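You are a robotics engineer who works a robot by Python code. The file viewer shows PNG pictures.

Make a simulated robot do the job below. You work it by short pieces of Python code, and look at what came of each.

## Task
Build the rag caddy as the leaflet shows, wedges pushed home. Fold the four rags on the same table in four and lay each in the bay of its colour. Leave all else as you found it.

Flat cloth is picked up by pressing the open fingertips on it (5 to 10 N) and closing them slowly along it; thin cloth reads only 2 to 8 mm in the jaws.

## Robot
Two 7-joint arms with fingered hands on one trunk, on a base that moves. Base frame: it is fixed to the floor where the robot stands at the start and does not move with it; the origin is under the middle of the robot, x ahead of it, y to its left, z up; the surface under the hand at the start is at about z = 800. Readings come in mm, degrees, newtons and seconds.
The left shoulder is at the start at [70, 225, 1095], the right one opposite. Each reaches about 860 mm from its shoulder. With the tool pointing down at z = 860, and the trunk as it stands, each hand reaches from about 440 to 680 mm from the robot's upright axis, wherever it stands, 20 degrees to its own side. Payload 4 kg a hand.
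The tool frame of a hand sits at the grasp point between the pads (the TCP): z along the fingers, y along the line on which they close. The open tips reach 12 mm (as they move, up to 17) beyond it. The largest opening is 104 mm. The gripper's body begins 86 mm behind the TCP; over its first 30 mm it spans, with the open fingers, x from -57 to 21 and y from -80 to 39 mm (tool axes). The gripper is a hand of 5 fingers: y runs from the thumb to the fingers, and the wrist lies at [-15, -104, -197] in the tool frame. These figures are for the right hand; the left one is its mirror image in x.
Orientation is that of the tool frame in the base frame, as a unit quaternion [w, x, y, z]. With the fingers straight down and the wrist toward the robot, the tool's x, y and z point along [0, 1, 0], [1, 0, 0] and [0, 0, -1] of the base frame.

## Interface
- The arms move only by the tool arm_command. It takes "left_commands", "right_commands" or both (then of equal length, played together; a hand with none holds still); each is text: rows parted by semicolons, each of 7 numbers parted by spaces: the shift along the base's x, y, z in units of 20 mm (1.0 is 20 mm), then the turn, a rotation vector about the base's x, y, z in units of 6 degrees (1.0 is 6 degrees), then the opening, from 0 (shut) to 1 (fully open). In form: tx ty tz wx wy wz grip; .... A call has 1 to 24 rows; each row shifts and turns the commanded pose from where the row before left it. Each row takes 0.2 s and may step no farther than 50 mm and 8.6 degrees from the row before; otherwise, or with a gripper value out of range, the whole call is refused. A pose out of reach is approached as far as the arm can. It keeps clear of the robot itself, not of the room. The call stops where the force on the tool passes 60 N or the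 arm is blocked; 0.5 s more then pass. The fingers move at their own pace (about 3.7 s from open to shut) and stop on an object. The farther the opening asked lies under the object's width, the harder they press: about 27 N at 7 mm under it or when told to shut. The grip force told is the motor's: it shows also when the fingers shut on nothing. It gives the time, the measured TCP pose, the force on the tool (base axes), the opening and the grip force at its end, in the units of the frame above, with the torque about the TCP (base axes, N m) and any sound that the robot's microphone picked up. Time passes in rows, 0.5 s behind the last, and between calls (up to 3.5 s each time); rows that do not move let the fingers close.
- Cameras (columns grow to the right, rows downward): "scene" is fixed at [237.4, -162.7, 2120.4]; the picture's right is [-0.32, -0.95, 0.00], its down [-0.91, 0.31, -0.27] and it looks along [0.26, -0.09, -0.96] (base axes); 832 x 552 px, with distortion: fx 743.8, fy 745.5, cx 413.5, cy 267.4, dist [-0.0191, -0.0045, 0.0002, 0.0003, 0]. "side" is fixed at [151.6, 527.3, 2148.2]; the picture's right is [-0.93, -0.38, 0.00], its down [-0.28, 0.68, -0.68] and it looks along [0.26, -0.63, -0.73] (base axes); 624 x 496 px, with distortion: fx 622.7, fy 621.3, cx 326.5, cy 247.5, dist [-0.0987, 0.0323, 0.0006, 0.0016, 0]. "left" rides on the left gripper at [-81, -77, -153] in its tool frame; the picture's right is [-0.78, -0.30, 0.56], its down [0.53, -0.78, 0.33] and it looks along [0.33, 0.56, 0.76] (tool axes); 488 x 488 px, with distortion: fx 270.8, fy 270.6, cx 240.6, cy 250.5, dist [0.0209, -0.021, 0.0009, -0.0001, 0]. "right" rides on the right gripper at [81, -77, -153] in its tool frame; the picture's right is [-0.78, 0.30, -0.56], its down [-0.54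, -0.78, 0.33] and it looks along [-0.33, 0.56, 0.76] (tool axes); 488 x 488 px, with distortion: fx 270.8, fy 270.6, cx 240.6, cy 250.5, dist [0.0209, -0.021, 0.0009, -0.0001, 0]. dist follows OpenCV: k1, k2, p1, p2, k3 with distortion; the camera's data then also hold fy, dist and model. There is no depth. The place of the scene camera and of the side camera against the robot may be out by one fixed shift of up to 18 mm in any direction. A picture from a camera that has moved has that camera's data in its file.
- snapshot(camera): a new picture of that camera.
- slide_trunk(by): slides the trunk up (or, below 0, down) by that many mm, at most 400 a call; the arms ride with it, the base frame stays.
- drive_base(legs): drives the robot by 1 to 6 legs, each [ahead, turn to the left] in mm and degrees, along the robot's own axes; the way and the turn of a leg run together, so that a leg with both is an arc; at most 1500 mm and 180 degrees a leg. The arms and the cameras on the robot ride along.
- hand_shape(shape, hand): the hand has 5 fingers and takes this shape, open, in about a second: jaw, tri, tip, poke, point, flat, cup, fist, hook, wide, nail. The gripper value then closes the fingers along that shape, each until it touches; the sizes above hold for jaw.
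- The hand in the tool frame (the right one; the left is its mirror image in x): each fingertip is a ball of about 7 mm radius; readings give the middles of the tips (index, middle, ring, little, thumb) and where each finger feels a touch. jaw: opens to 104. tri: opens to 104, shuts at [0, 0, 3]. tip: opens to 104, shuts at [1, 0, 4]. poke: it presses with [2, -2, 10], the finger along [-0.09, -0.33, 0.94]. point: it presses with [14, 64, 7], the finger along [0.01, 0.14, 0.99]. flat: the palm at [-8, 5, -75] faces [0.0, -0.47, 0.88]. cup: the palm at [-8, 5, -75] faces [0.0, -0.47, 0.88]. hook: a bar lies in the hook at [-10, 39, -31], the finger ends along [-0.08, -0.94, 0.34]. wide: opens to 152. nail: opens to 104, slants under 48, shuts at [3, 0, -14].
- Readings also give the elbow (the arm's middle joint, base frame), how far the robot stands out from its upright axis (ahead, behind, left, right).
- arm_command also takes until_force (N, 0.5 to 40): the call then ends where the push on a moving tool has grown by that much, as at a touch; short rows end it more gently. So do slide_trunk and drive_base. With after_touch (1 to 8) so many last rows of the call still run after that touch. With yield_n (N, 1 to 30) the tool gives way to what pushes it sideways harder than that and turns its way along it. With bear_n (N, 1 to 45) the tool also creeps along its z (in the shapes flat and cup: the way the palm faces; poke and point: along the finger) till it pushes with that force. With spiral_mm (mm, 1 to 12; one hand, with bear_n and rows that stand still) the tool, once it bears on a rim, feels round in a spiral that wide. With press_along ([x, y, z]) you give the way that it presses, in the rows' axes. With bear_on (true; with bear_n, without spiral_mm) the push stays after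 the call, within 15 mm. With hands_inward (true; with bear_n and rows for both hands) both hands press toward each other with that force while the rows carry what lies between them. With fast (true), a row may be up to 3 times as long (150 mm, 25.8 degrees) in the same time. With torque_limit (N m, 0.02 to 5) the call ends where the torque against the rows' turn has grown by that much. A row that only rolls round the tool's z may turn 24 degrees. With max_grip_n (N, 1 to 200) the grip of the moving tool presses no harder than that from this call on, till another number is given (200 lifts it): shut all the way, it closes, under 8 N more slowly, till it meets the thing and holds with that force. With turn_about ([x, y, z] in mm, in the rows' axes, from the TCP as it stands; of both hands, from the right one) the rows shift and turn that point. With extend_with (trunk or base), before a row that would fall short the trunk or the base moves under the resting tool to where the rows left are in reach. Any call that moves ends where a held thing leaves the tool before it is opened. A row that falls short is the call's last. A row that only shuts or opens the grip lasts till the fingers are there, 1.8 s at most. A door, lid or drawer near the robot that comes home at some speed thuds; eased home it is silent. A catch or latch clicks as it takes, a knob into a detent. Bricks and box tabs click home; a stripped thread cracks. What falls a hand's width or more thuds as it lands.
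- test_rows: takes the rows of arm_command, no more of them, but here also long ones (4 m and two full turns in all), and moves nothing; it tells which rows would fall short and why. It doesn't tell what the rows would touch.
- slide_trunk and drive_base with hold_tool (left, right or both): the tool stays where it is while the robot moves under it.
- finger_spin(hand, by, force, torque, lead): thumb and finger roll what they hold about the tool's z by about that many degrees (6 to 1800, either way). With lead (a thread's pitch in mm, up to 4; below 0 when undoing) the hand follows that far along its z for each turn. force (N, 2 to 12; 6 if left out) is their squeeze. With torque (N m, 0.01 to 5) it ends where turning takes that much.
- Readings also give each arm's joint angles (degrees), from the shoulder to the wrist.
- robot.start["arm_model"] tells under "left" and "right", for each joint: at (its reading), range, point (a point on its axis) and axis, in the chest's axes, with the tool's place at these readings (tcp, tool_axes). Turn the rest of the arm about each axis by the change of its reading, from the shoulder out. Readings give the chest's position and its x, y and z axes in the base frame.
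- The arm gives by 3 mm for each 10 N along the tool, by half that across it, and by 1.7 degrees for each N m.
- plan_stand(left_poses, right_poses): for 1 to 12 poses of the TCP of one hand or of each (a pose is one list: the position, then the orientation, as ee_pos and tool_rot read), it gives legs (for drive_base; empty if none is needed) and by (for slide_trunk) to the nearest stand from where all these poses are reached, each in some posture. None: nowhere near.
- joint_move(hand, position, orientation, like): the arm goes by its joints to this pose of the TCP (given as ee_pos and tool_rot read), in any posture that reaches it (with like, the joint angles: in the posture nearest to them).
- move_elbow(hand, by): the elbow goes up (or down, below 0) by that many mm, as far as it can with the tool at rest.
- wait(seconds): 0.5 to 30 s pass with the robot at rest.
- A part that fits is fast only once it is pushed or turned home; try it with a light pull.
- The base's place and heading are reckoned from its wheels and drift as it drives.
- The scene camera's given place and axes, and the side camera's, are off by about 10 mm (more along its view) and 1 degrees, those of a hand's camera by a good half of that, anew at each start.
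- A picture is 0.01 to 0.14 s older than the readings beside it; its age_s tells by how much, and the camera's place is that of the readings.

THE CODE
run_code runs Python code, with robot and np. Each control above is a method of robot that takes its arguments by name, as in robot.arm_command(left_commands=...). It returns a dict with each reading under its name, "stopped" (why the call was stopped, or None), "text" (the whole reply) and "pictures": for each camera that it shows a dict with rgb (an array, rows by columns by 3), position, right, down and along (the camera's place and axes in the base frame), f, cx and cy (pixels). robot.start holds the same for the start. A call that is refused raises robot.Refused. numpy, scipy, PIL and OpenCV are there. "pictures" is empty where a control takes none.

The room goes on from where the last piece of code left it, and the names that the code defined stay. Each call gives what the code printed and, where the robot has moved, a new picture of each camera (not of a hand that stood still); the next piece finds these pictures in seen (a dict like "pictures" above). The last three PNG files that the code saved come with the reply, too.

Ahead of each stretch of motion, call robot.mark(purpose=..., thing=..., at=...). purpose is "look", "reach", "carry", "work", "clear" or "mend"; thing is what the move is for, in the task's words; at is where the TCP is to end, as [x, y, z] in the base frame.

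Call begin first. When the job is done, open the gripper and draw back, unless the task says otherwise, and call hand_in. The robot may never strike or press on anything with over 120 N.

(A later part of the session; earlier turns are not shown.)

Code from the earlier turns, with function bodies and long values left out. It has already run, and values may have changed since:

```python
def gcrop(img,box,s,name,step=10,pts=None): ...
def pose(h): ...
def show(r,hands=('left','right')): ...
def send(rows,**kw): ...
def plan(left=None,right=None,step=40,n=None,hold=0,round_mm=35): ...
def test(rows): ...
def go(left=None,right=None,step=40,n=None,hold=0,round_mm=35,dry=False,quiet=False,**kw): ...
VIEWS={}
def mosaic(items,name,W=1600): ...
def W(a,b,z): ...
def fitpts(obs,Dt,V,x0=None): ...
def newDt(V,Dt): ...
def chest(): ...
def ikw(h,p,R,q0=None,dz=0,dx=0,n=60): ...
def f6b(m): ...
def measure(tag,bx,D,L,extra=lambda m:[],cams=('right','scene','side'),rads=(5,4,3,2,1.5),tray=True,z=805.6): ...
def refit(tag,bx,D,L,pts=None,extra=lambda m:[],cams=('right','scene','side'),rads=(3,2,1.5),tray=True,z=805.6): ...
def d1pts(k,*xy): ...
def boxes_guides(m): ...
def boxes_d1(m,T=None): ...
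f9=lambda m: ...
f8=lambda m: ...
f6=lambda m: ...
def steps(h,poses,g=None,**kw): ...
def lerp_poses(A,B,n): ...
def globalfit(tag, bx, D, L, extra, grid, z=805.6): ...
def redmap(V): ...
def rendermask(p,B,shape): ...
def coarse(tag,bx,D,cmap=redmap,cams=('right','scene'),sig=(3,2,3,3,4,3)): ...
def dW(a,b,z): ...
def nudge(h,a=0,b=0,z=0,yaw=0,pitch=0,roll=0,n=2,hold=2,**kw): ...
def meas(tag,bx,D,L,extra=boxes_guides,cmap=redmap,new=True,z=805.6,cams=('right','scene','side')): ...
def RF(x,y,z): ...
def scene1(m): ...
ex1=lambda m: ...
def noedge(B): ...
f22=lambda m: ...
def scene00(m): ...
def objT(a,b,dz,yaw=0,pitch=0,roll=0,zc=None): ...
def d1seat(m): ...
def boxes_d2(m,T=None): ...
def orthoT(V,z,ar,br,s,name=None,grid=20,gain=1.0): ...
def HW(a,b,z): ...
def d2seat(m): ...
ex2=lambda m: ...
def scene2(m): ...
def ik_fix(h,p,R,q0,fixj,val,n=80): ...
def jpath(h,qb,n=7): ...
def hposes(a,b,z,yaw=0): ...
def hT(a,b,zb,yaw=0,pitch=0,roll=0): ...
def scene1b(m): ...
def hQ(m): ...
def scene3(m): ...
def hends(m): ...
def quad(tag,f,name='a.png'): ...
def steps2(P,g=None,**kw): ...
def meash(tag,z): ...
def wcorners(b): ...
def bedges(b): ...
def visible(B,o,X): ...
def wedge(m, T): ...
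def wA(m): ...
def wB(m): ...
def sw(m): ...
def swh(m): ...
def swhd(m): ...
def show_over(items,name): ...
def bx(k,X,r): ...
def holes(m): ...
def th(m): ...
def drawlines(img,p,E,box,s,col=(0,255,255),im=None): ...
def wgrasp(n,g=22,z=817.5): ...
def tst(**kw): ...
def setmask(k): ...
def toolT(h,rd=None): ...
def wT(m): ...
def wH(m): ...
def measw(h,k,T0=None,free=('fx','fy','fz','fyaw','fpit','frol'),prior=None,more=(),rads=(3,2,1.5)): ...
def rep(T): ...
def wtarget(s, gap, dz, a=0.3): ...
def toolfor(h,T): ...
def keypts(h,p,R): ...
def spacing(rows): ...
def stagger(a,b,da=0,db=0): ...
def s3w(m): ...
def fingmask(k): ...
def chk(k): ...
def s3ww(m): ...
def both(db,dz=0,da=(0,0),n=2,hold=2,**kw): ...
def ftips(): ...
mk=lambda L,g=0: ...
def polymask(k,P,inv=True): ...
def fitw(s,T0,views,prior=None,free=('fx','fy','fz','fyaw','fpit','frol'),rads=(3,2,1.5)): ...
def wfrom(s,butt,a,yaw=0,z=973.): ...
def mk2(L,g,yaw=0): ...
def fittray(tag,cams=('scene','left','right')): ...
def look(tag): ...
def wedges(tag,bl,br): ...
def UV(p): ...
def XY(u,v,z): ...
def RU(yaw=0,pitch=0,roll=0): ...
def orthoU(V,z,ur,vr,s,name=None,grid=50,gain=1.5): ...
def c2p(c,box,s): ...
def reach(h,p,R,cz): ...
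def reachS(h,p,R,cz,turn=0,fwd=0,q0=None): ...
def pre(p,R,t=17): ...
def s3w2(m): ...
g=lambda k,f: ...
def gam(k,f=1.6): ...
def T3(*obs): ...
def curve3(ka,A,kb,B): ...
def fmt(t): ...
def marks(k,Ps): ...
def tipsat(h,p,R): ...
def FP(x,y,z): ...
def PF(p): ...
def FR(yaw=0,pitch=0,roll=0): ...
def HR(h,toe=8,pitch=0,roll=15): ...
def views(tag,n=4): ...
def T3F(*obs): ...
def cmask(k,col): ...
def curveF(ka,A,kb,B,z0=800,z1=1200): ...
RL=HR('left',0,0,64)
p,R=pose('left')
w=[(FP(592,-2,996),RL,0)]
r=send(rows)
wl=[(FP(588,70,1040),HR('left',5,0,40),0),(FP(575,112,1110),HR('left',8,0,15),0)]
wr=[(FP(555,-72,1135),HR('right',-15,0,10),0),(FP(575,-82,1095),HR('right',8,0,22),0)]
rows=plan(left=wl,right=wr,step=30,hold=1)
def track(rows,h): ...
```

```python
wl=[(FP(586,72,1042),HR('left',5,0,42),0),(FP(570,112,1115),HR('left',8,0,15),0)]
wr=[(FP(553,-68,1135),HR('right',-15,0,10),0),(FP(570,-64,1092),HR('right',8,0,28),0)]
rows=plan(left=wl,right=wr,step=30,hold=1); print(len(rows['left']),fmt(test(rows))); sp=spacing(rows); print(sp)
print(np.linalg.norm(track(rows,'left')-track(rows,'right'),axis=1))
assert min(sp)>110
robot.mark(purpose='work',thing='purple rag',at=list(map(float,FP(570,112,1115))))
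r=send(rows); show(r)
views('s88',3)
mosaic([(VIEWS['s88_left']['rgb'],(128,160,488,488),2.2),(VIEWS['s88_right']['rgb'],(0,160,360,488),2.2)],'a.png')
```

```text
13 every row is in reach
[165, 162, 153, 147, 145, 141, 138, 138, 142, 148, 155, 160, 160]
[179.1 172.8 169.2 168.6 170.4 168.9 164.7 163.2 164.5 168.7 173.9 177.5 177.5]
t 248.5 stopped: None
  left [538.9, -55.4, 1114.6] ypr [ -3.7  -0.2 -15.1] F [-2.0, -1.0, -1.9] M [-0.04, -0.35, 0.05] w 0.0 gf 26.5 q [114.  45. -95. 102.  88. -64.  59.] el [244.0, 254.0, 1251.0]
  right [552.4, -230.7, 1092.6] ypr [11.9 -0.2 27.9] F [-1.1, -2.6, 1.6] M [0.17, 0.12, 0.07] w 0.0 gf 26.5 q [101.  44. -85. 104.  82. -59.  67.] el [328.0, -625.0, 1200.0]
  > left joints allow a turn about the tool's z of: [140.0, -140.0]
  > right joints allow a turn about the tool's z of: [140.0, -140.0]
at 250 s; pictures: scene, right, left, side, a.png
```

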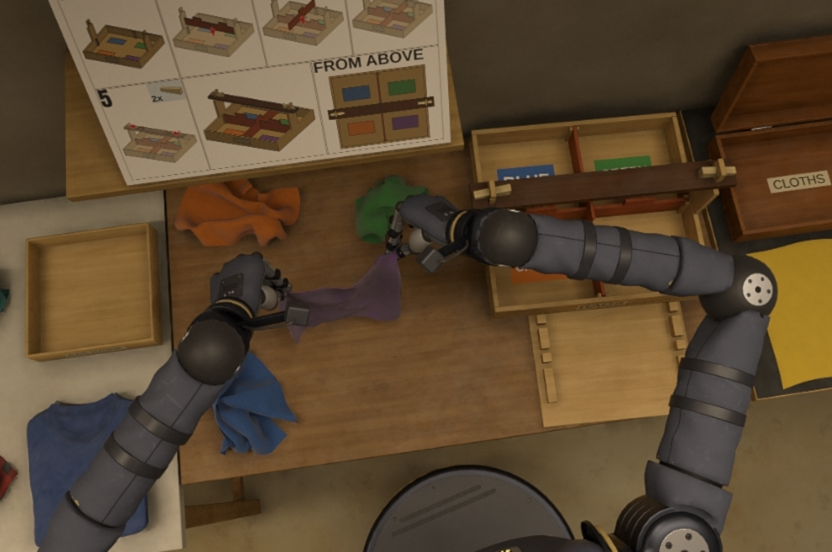

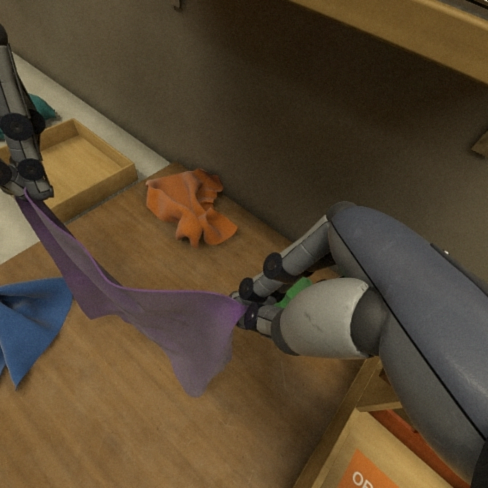

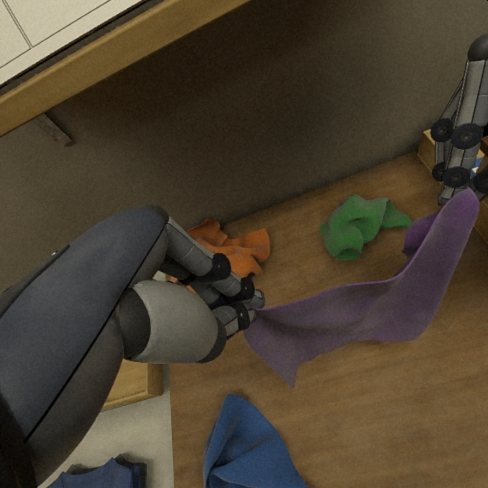

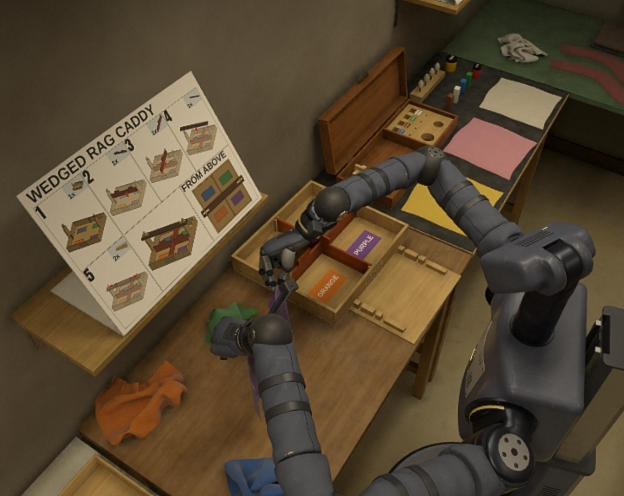

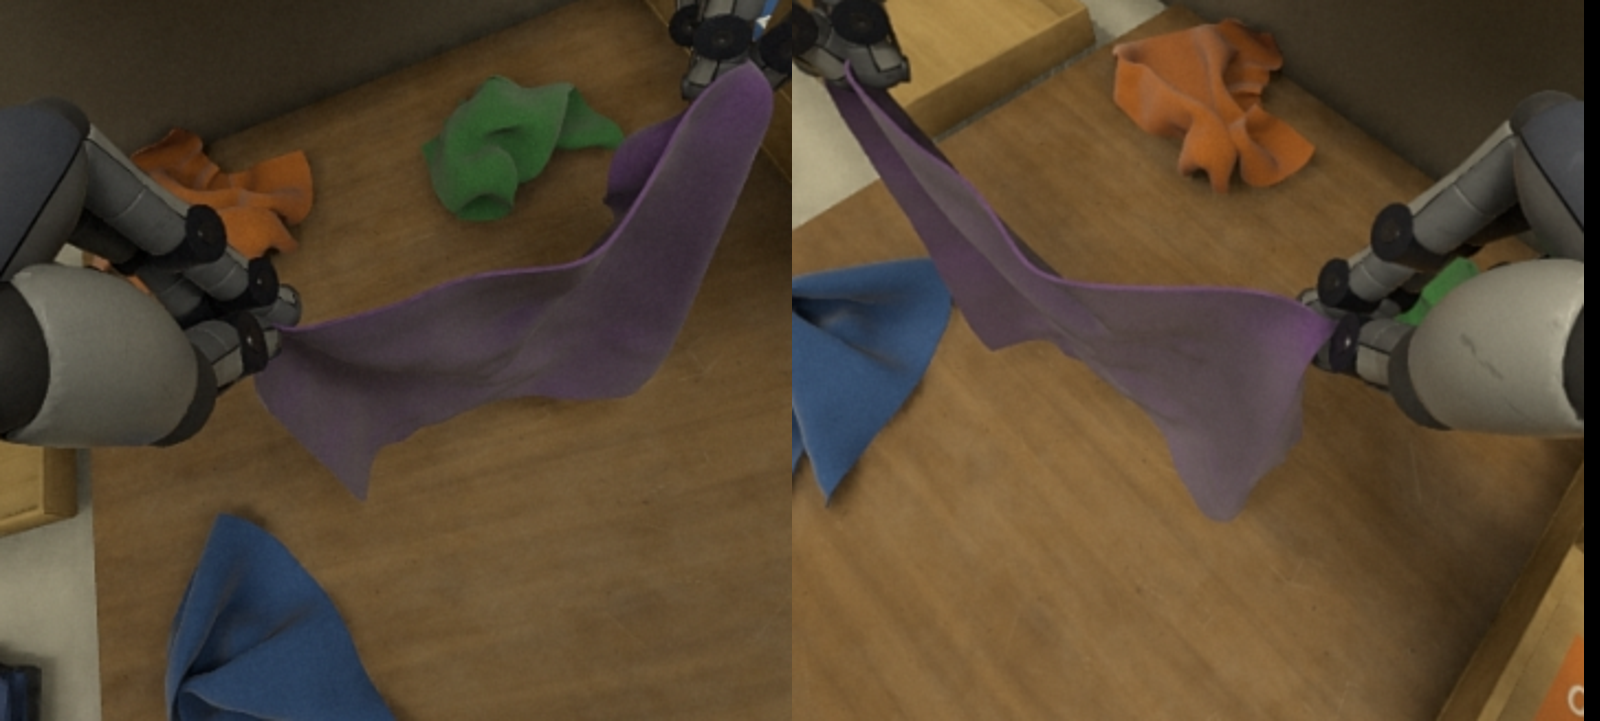

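```python
wl=[(FP(560,112,1160),HR('left',8,0,0),0)]
wr=[(FP(565,-12,1030),HR('right',4,0,52),0)]
rows=plan(left=wl,right=wr,step=30); n=len(rows['left'])
for r_ in rows['right'][-1:]: r_[6]=0.4
print(n,fmt(test(rows))); sp=spacing(rows); print(sp)
print(np.linalg.norm(track(rows,'left')-track(rows,'right'),axis=1))
assert min(sp)>110
robot.mark(purpose='mend',thing='purple rag',at=list(map(float,FP(565,-35,985))))
r=send(rows)
r=go(right=[(FP(565,-35,990),HR('right',0,0,62),0.4)],n=5,hold=1)
views('s89',3)
mosaic([(VIEWS['s89_left']['rgb'],(128,160,488,488),2.2),(VIEWS['s89_right']['rgb'],(0,100,388,488),2.0)],'a.png')
```

```text
6 every row is in reach
[158, 158, 162, 168, 176, 179]
[173.1 168.9 168.2 171.2 176.1 179.7]
t 253.4 stopped: None
  right [544.2, -202.6, 989.3] ypr [ 4.4  0.2 62. ] F [-1.7, -2.6, 0.6] M [0.03, 0.25, -0.02] w 41.8 gf 0.0 q [ 71.  51. -81. 110.  55. -22.  96.] el [295.0, -658.0, 1082.0]
  > right joints allow a turn about the tool's z of: [160.0, -360.0]
at 257 s; pictures: scene, right, left, side, a.png
```

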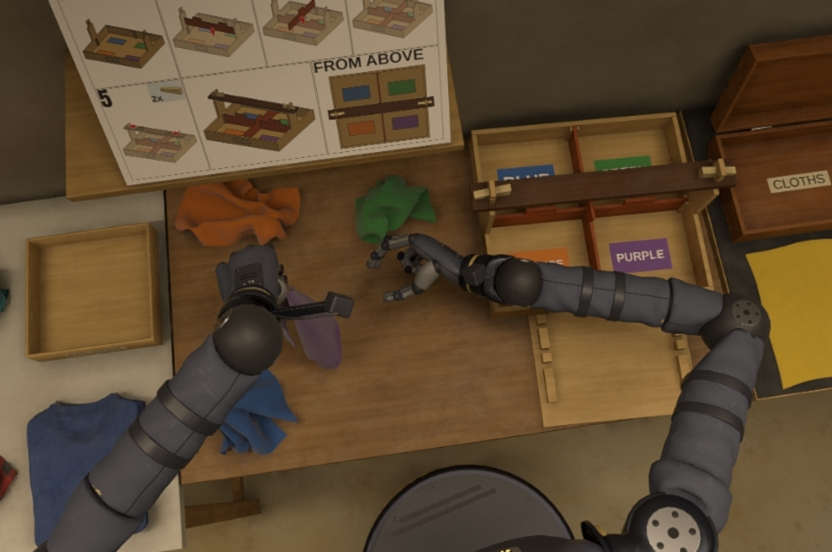

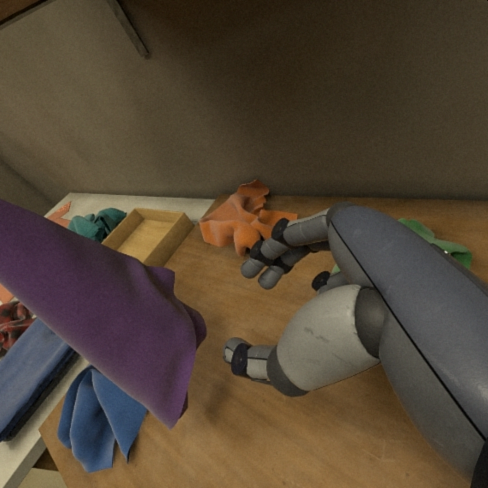

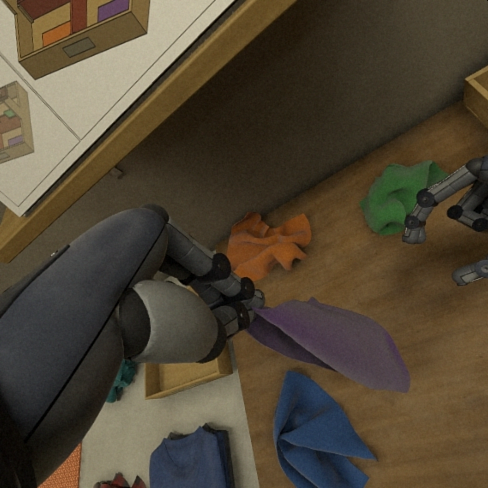

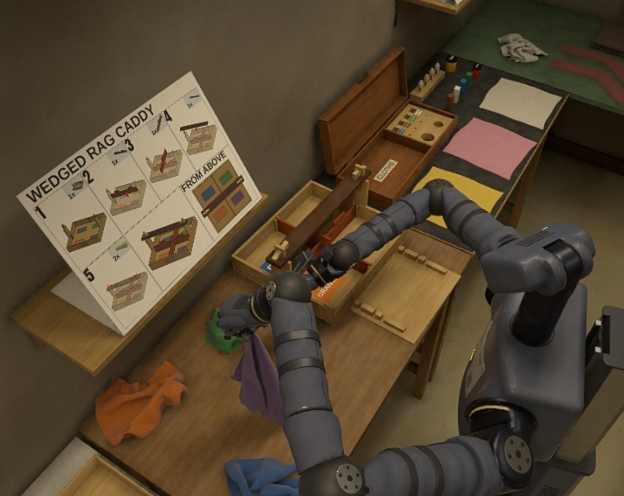

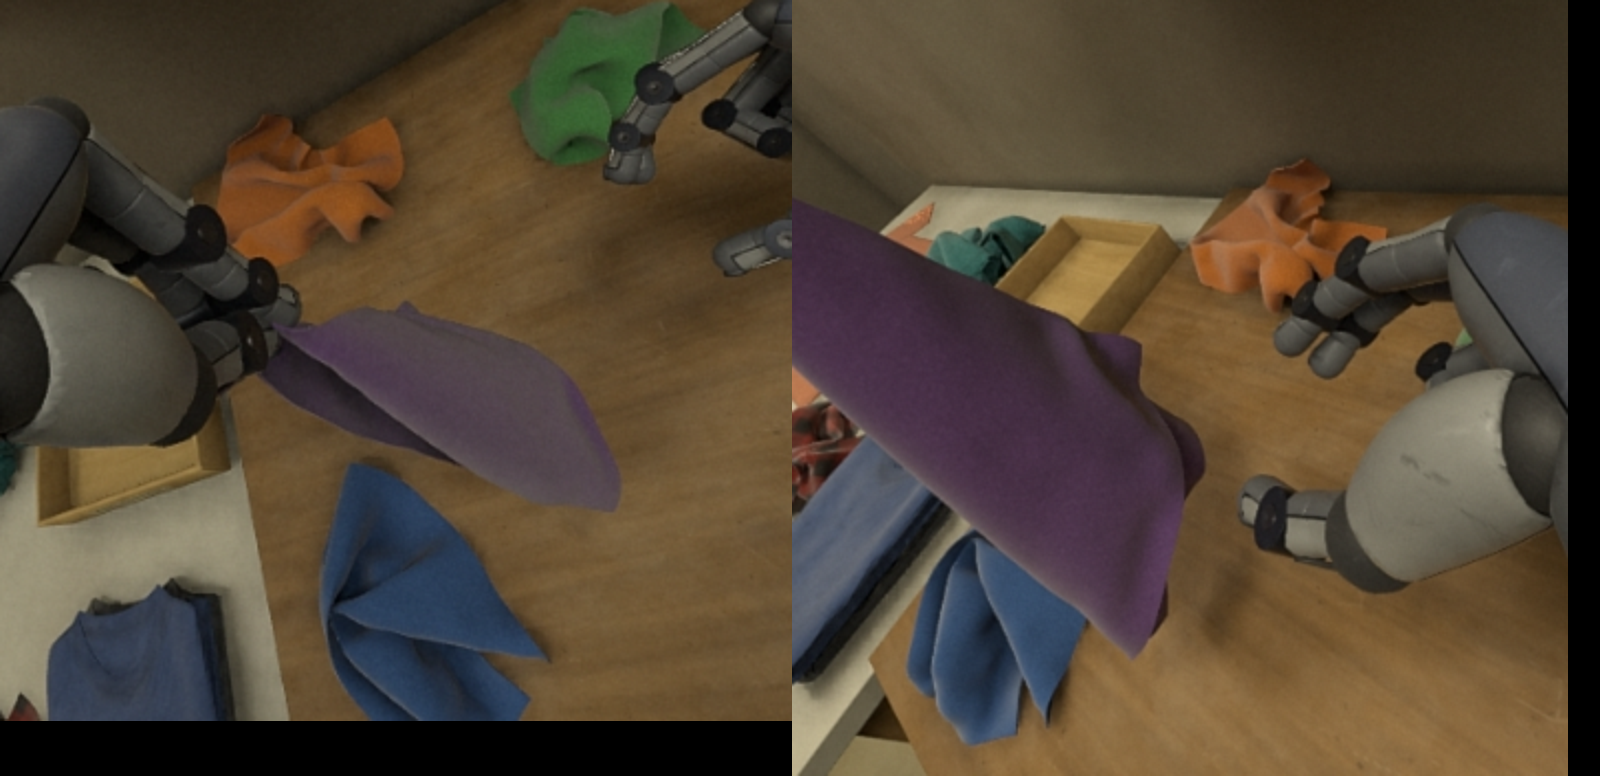

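```python
views('s89',8)
gcrop(gam('s89_left',1.4),(230,270,430,420),7,'a.png',step=20)
gcrop(gam('s89_right',1.4),(0,180,240,440),5,'b.png',step=20)
mosaic([(gam('s89_scene',1.5),(260,270,360,380),8),(gam('s89_side',1.5),(210,320,310,430),8)],'c.png')
```

```text
at 257 s; pictures: a.png, b.png, c.png
```

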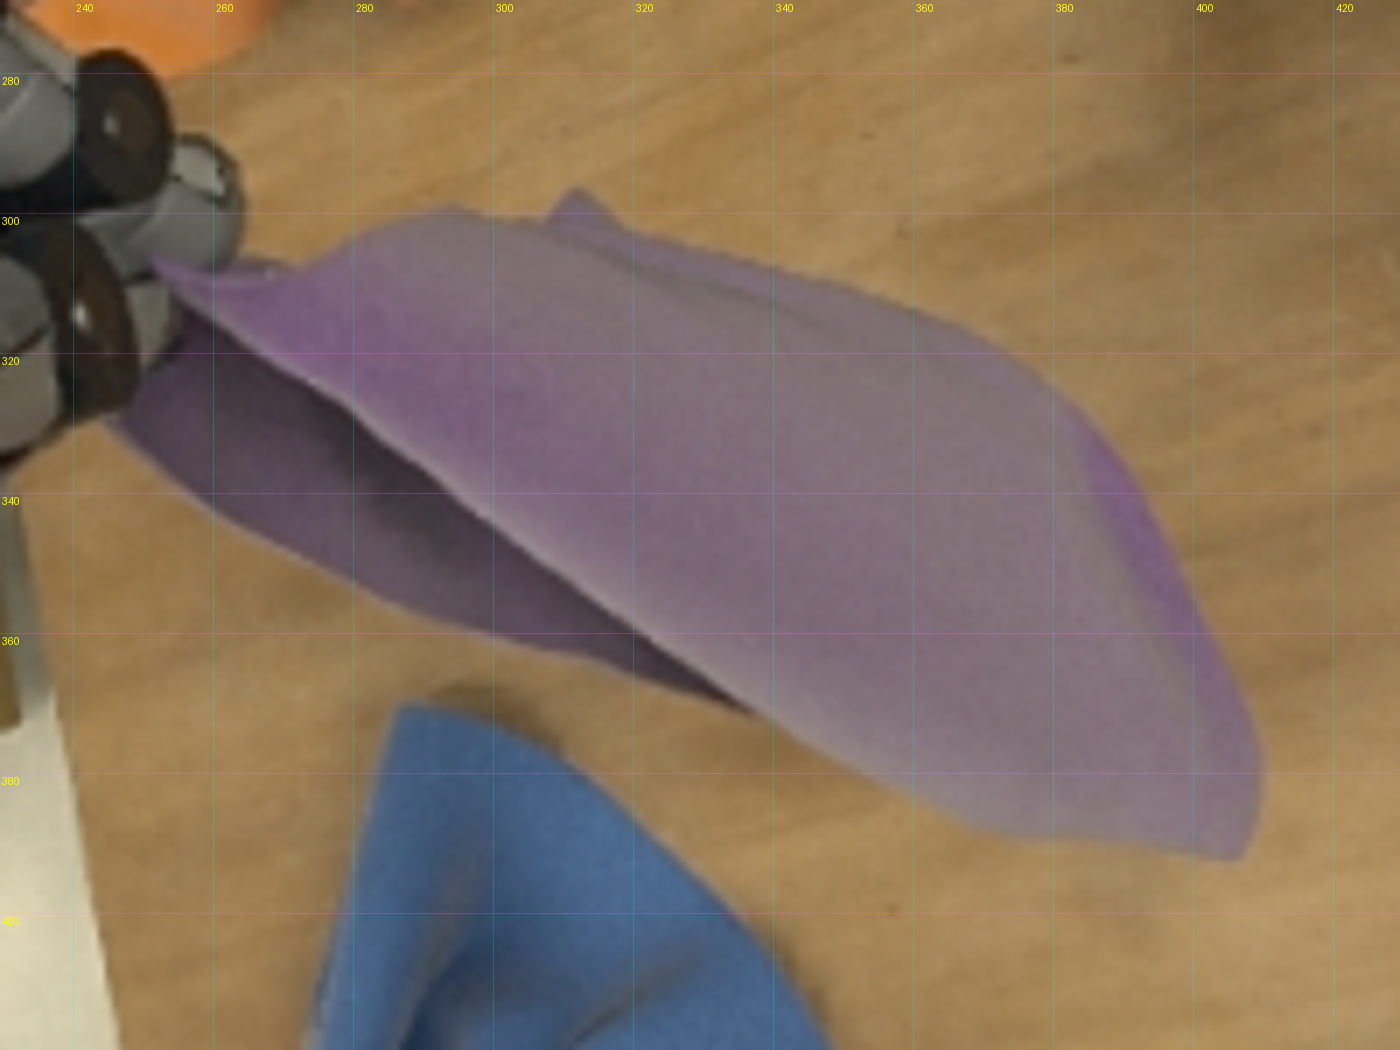

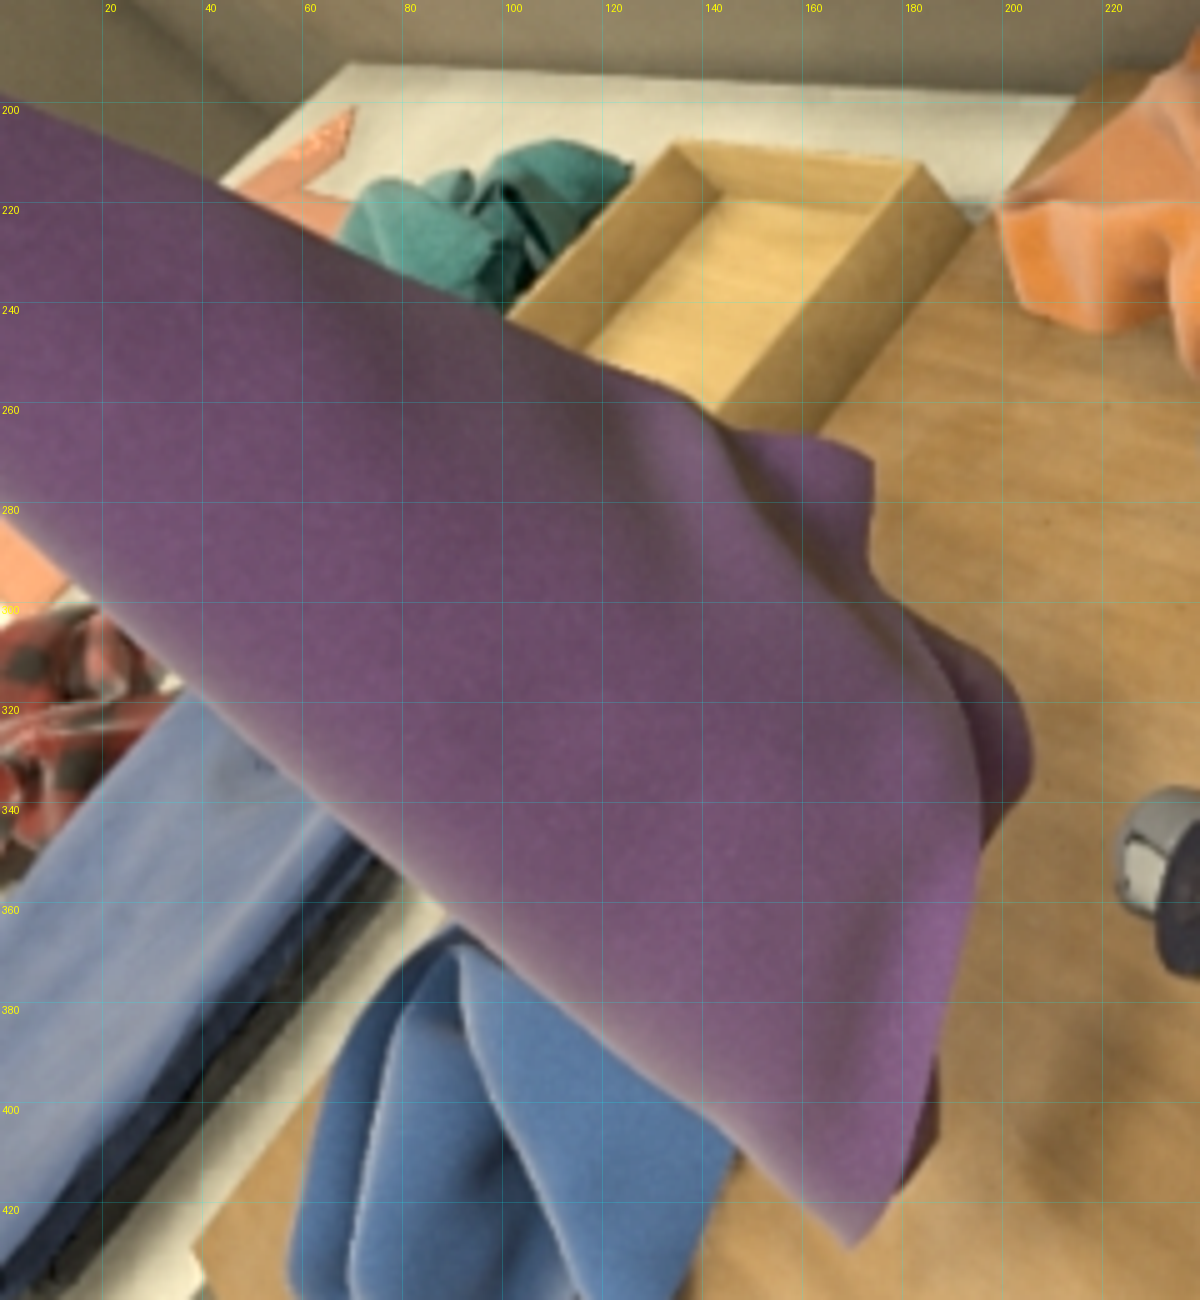

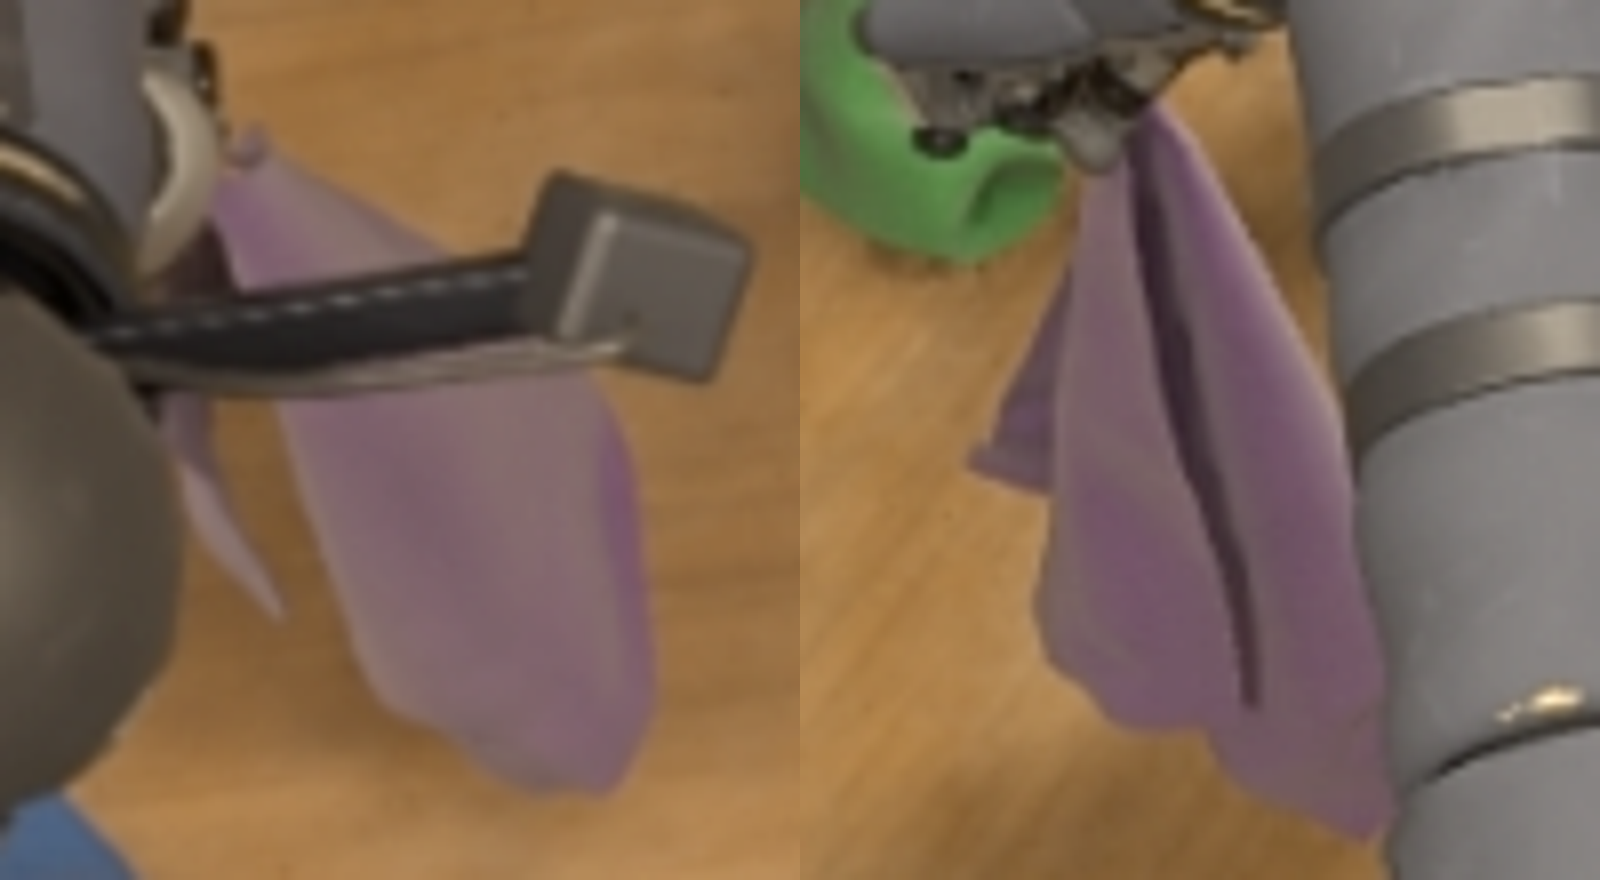

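```python
P=T3F(('s89_left',(312,296.5)),('s89_right',(174.5,272)),('s89_side',(231.5,377.5)),('s89_scene',(291.8,286.3)));print('P2',P,np.linalg.norm(P[0]-[560,112,1160]))
P=T3F(('s89_left',(312,296.5)),('s89_right',(174.5,272)));print('P2',P)
P=T3F(('s89_left',(406,392)),('s89_right',(170,428)));print('fold',P,np.linalg.norm(P[0]-[560,112,1160]))
P=T3F(('s89_scene',(295.3,347.5)),('s89_side',(267,408)));print('P4?',P,np.linalg.norm(P[0]-[560,112,1160]))
A=[(174.5,272),(174,282),(174,293),(182,303),(190,318),(195,335),(196,350),(190,380),(183,405),(170,428)]
B=[(312,296.5),(319,302),(340,308),(360,314),(375,321),(385,330),(395,346),(404,364),(409,376),(409,385),(406,392)]
print(curveF('s89_right',A,'s89_left',B,820,1170))
A=[(174.5,272),(168,268),(160,266),(147,265)]
B=[(231.5,377.5),(234,374),(237,365),(244,352)]
print(curveF('s89_right',A,'s89_side',B,820,1170))
print(curveF('s89_right',[(0,198),(40,214),(80,234),(120,252),(140,260)],'s89_left',[(272,308),(283,302),(293,299),(307,301),(325,308),(350,317)],820,1170))
```

```text
P2 (array([620.5, 102.9, 948.1]), [1.9, 1.1, 1.6, 1.7]) 220.55536719835223
P2 (array([622.3, 103.2, 947.1]), [0.5, 0.5])
fold (array([480.8,  87.9, 871.3]), [0.8, 0.8]) 300.3350462400285
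P4? (array([526.3, 135.3, 921.7]), [1.5, 1.5]) 241.79633992267125
[[621.5 102.7 947.5   0. ]
 [609.4  98.2 945.2   0.1]
 [593.9  86.7 948.1   0.1]
 [588.5  80.6 937.2   0.1]
 [577.1  70.9 926.8   0. ]
 [562.7  61.8 919.6   0.1]
 [550.   58.1 914.    0.1]
 [524.3  61.1 902.1   0.1]
 [503.2  67.5 890.5   0.1]
 [481.7  84.1 876.1   0. ]]
[[614.8  91.  957.1   0. ]
 [611.9  89.3 968.7   0. ]
 [609.5  93.4 975.9   0. ]
 [606.5 105.2 982.1   0. ]]
[[ 569.2   97.5 1107.7    0.2]
 [ 577.8   99.5 1084.6    0. ]
 [ 583.8   96.6 1055.7    0. ]
 [ 596.   100.7 1017.     0.1]
 [ 605.5  105.1  992.2    0.1]]
at 257 s; pictures: none, as the robot has not moved
```

```python
print(PF(XY(430,150,800)),PF(XY(367,97,800)),PF(XY(530,140,800)))
fd=np.array([0.5,-0.866,0]); P2=np.array([551,50,947.])
RR=HR('right',25,0,64)
pre=P2+fd*35+[0,0,22]
wl=[(FP(560,112,1160),FR(-98,0,0),0)]
wr=[(FP(*pre),RR,0.3)]
rows=plan(left=wl,right=wr,step=36,hold=1); n=len(rows['left'])
print(n,fmt(test(rows))); sp=spacing(rows); print(sp)
```

```text
[490.2 248.1 800. ] [416.2 212.  800. ] [584.8 214.  800. ]
16 every row is in reach
[224, 223, 221, 220, 219, 218, 217, 216, 215, 214, 213, 213, 212, 212, 212, 212]
at 257 s; pictures: scene, side
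```

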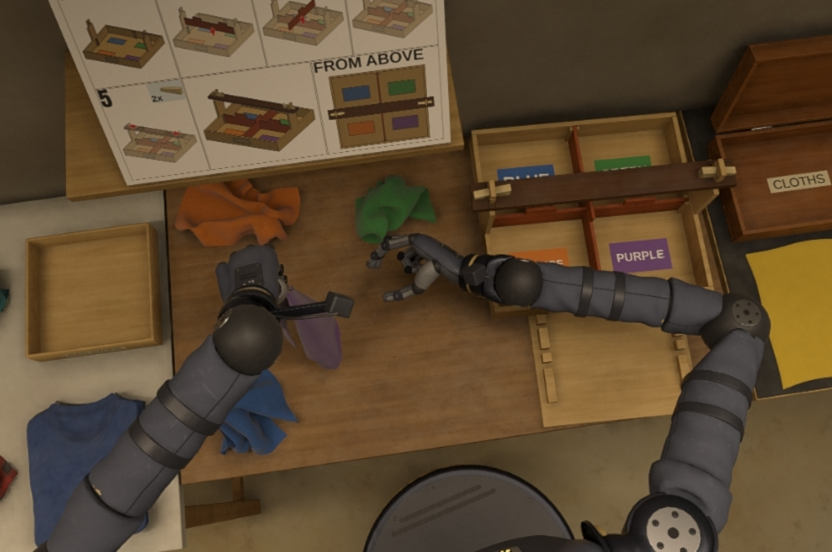

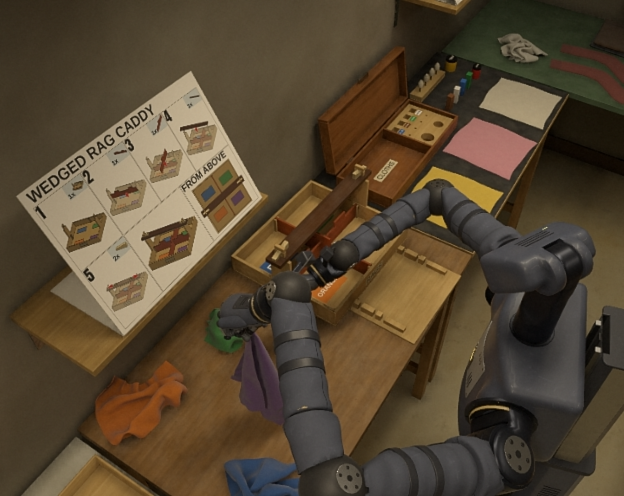

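```python
robot.mark(purpose='reach',thing='purple rag',at=list(map(float,FP(*pre))))
r=send(rows); show(r)
views('s90',4)
gcrop(gam('s90_left',1.4),(230,270,430,420),5,'a.png',step=20)
gcrop(gam('s90_right',1.4),(60,180,320,440),4.5,'b.png',step=20)
mosaic([(gam('s90_scene',1.5),(260,240,400,380),5.5),(gam('s90_side',1.5),(190,290,330,430),5.5)],'c.png')
```

```text
t 260.2 stopped: None
  left [528.8, -55.7, 1159.7] ypr [-93.9  -0.2  -0.1] F [-0.7, -1.0, -1.1] M [0.06, -0.03, -0.08] w 0.0 gf 26.9 q [104.  30. -76.  66. 125. -93. -52.] el [305.0, 190.0, 1229.0]
  right [544.8, -146.7, 968.9] ypr [29.1  0.3 64. ] F [-1.2, -2.0, -0.6] M [0.1, 0.09, -0.23] w 29.9 gf 0.0 q [ 67.  36. -74.  86. 122. -34.  18.] el [336.0, -589.0, 1048.0]
  > left joints allow a turn about the tool's z of: [40.0, -210.0]
  > right joints allow a turn about the tool's z of: [140.0, -90.0]
at 270 s; pictures: scene, right, left, side, a.png, b.png, c.png
```

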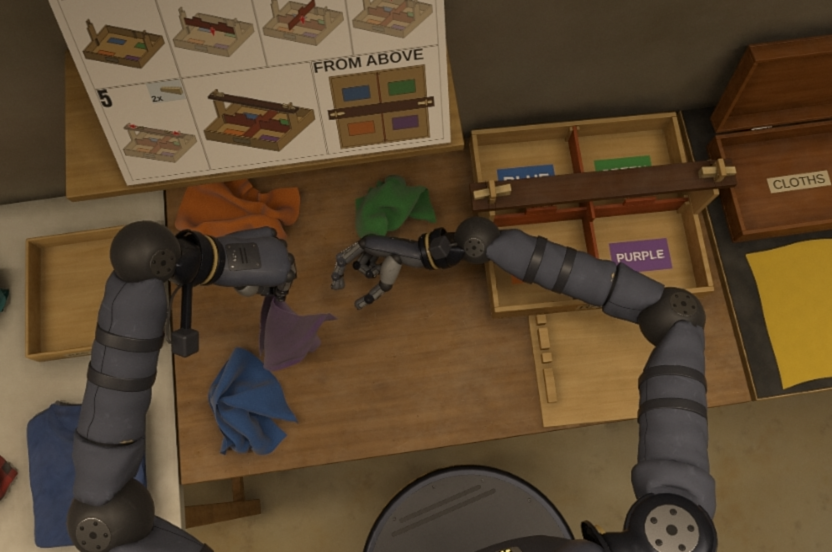

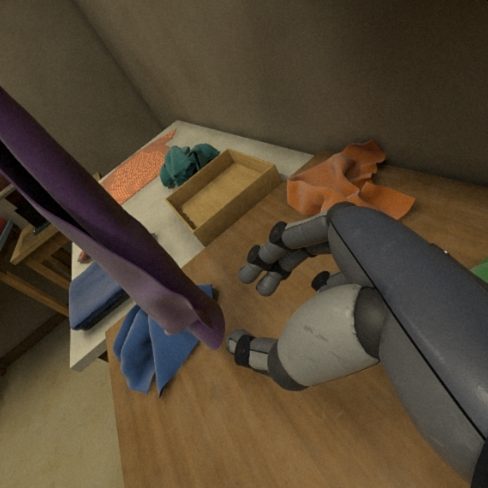

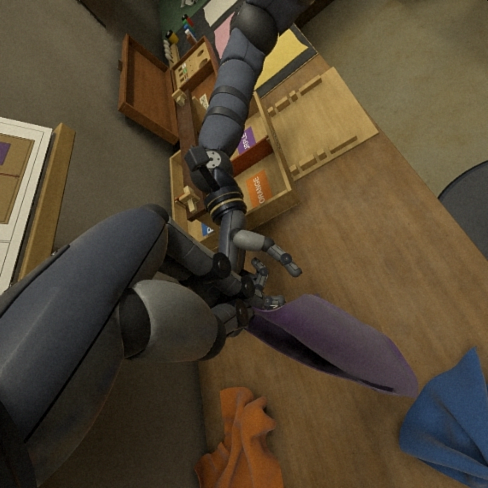

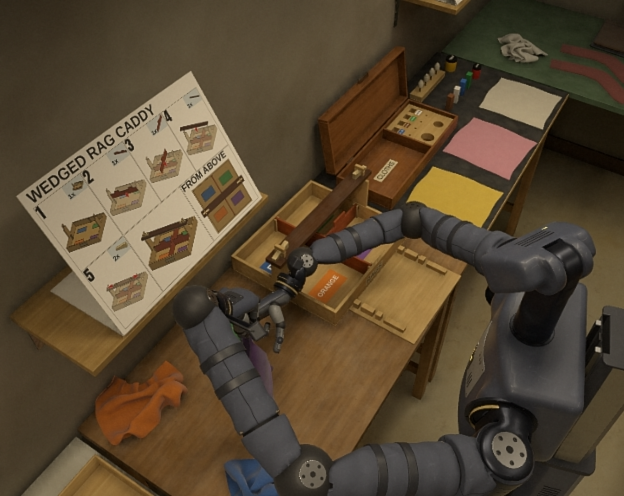

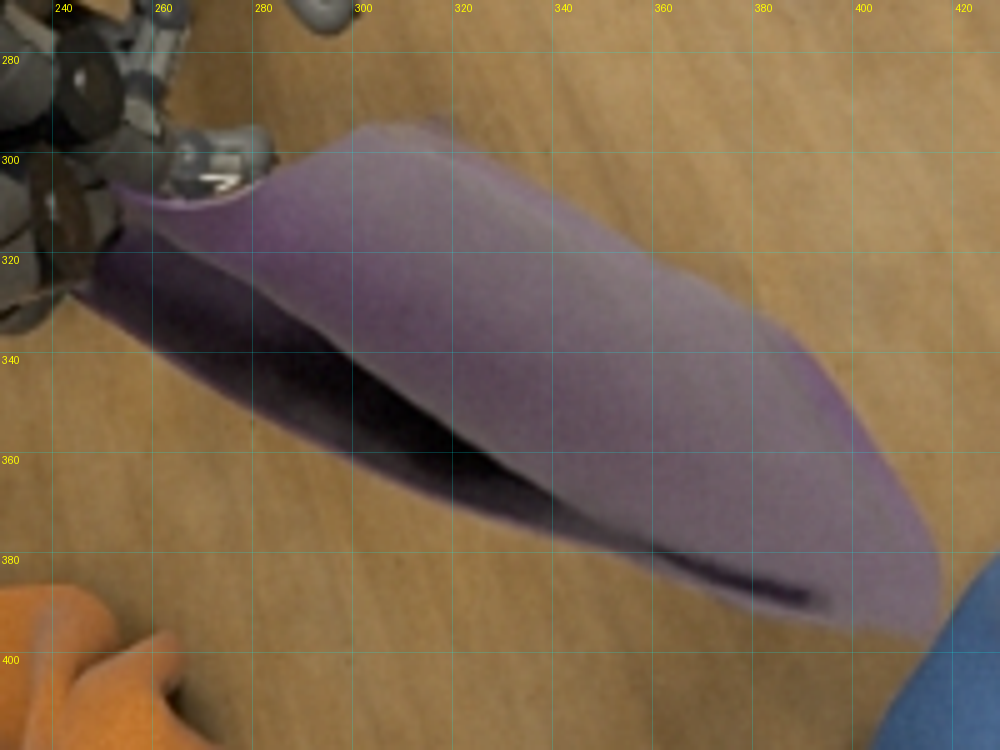

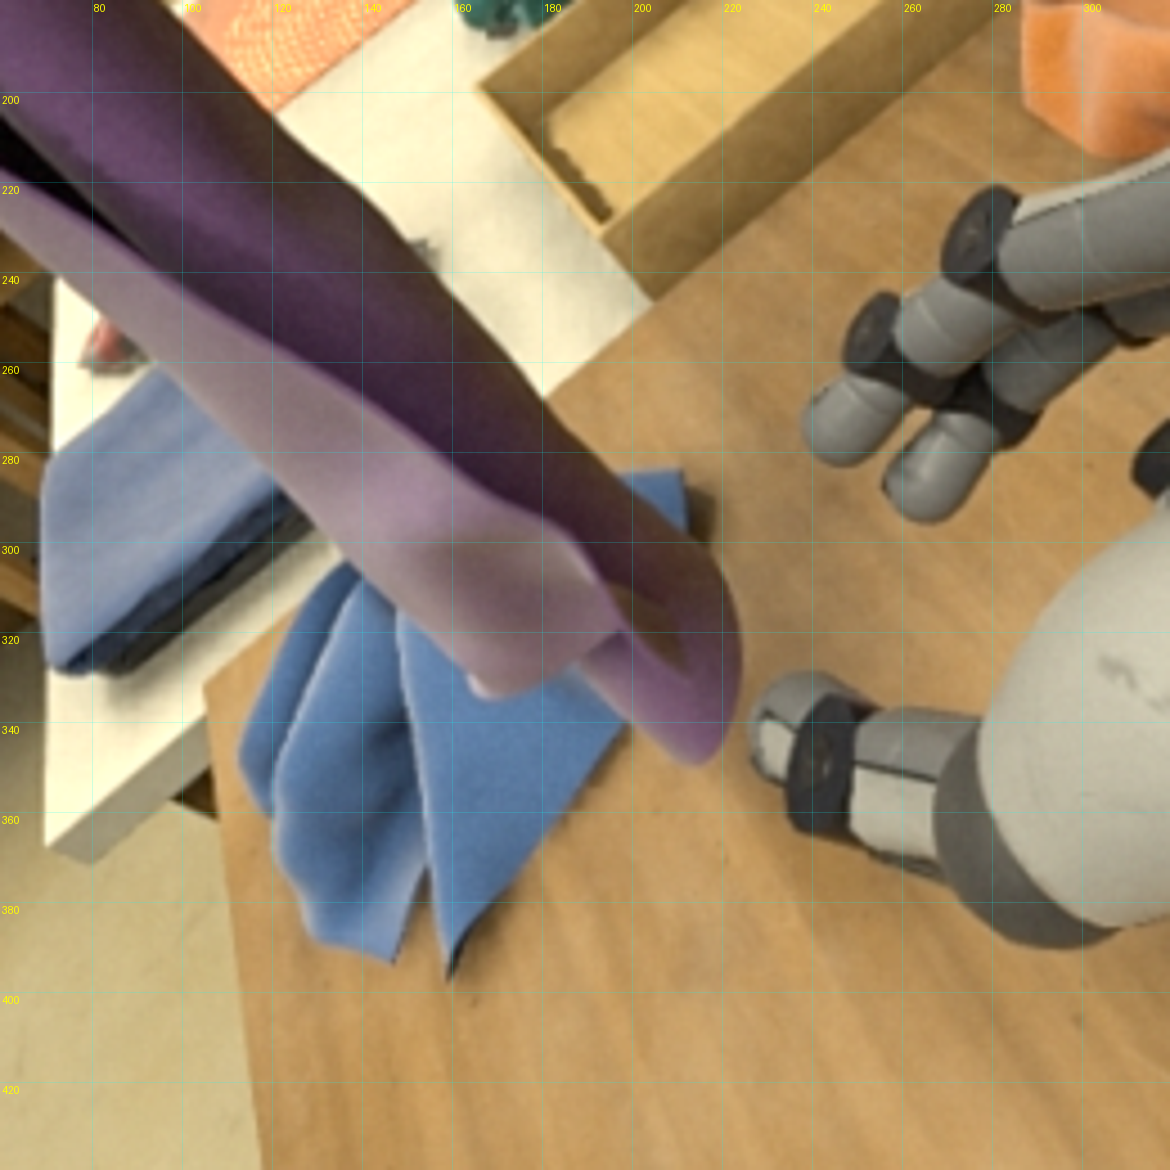

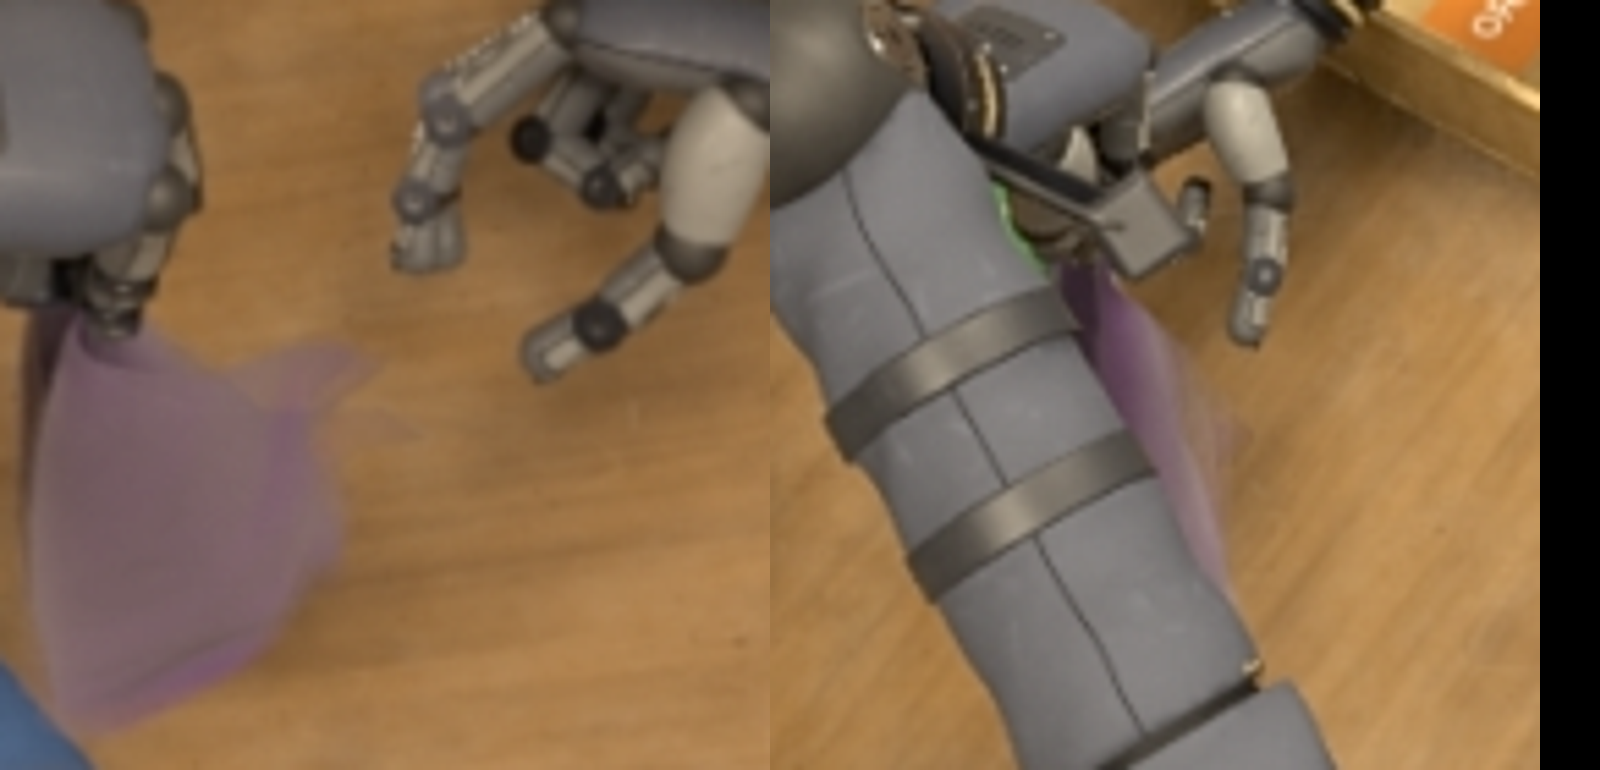

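```python
views('s90',4)
gcrop(gam('s90_left',1.4),(270,270,370,350),8,'a.png',step=10)
gcrop(gam('s90_right',1.4),(120,240,260,370),7,'b.png',step=10)
gcrop(gam('s90_scene',1.5),(270,280,370,360),9,'c.png',step=10)
```

```text
at 284 s; pictures: a.png, b.png, c.png
```

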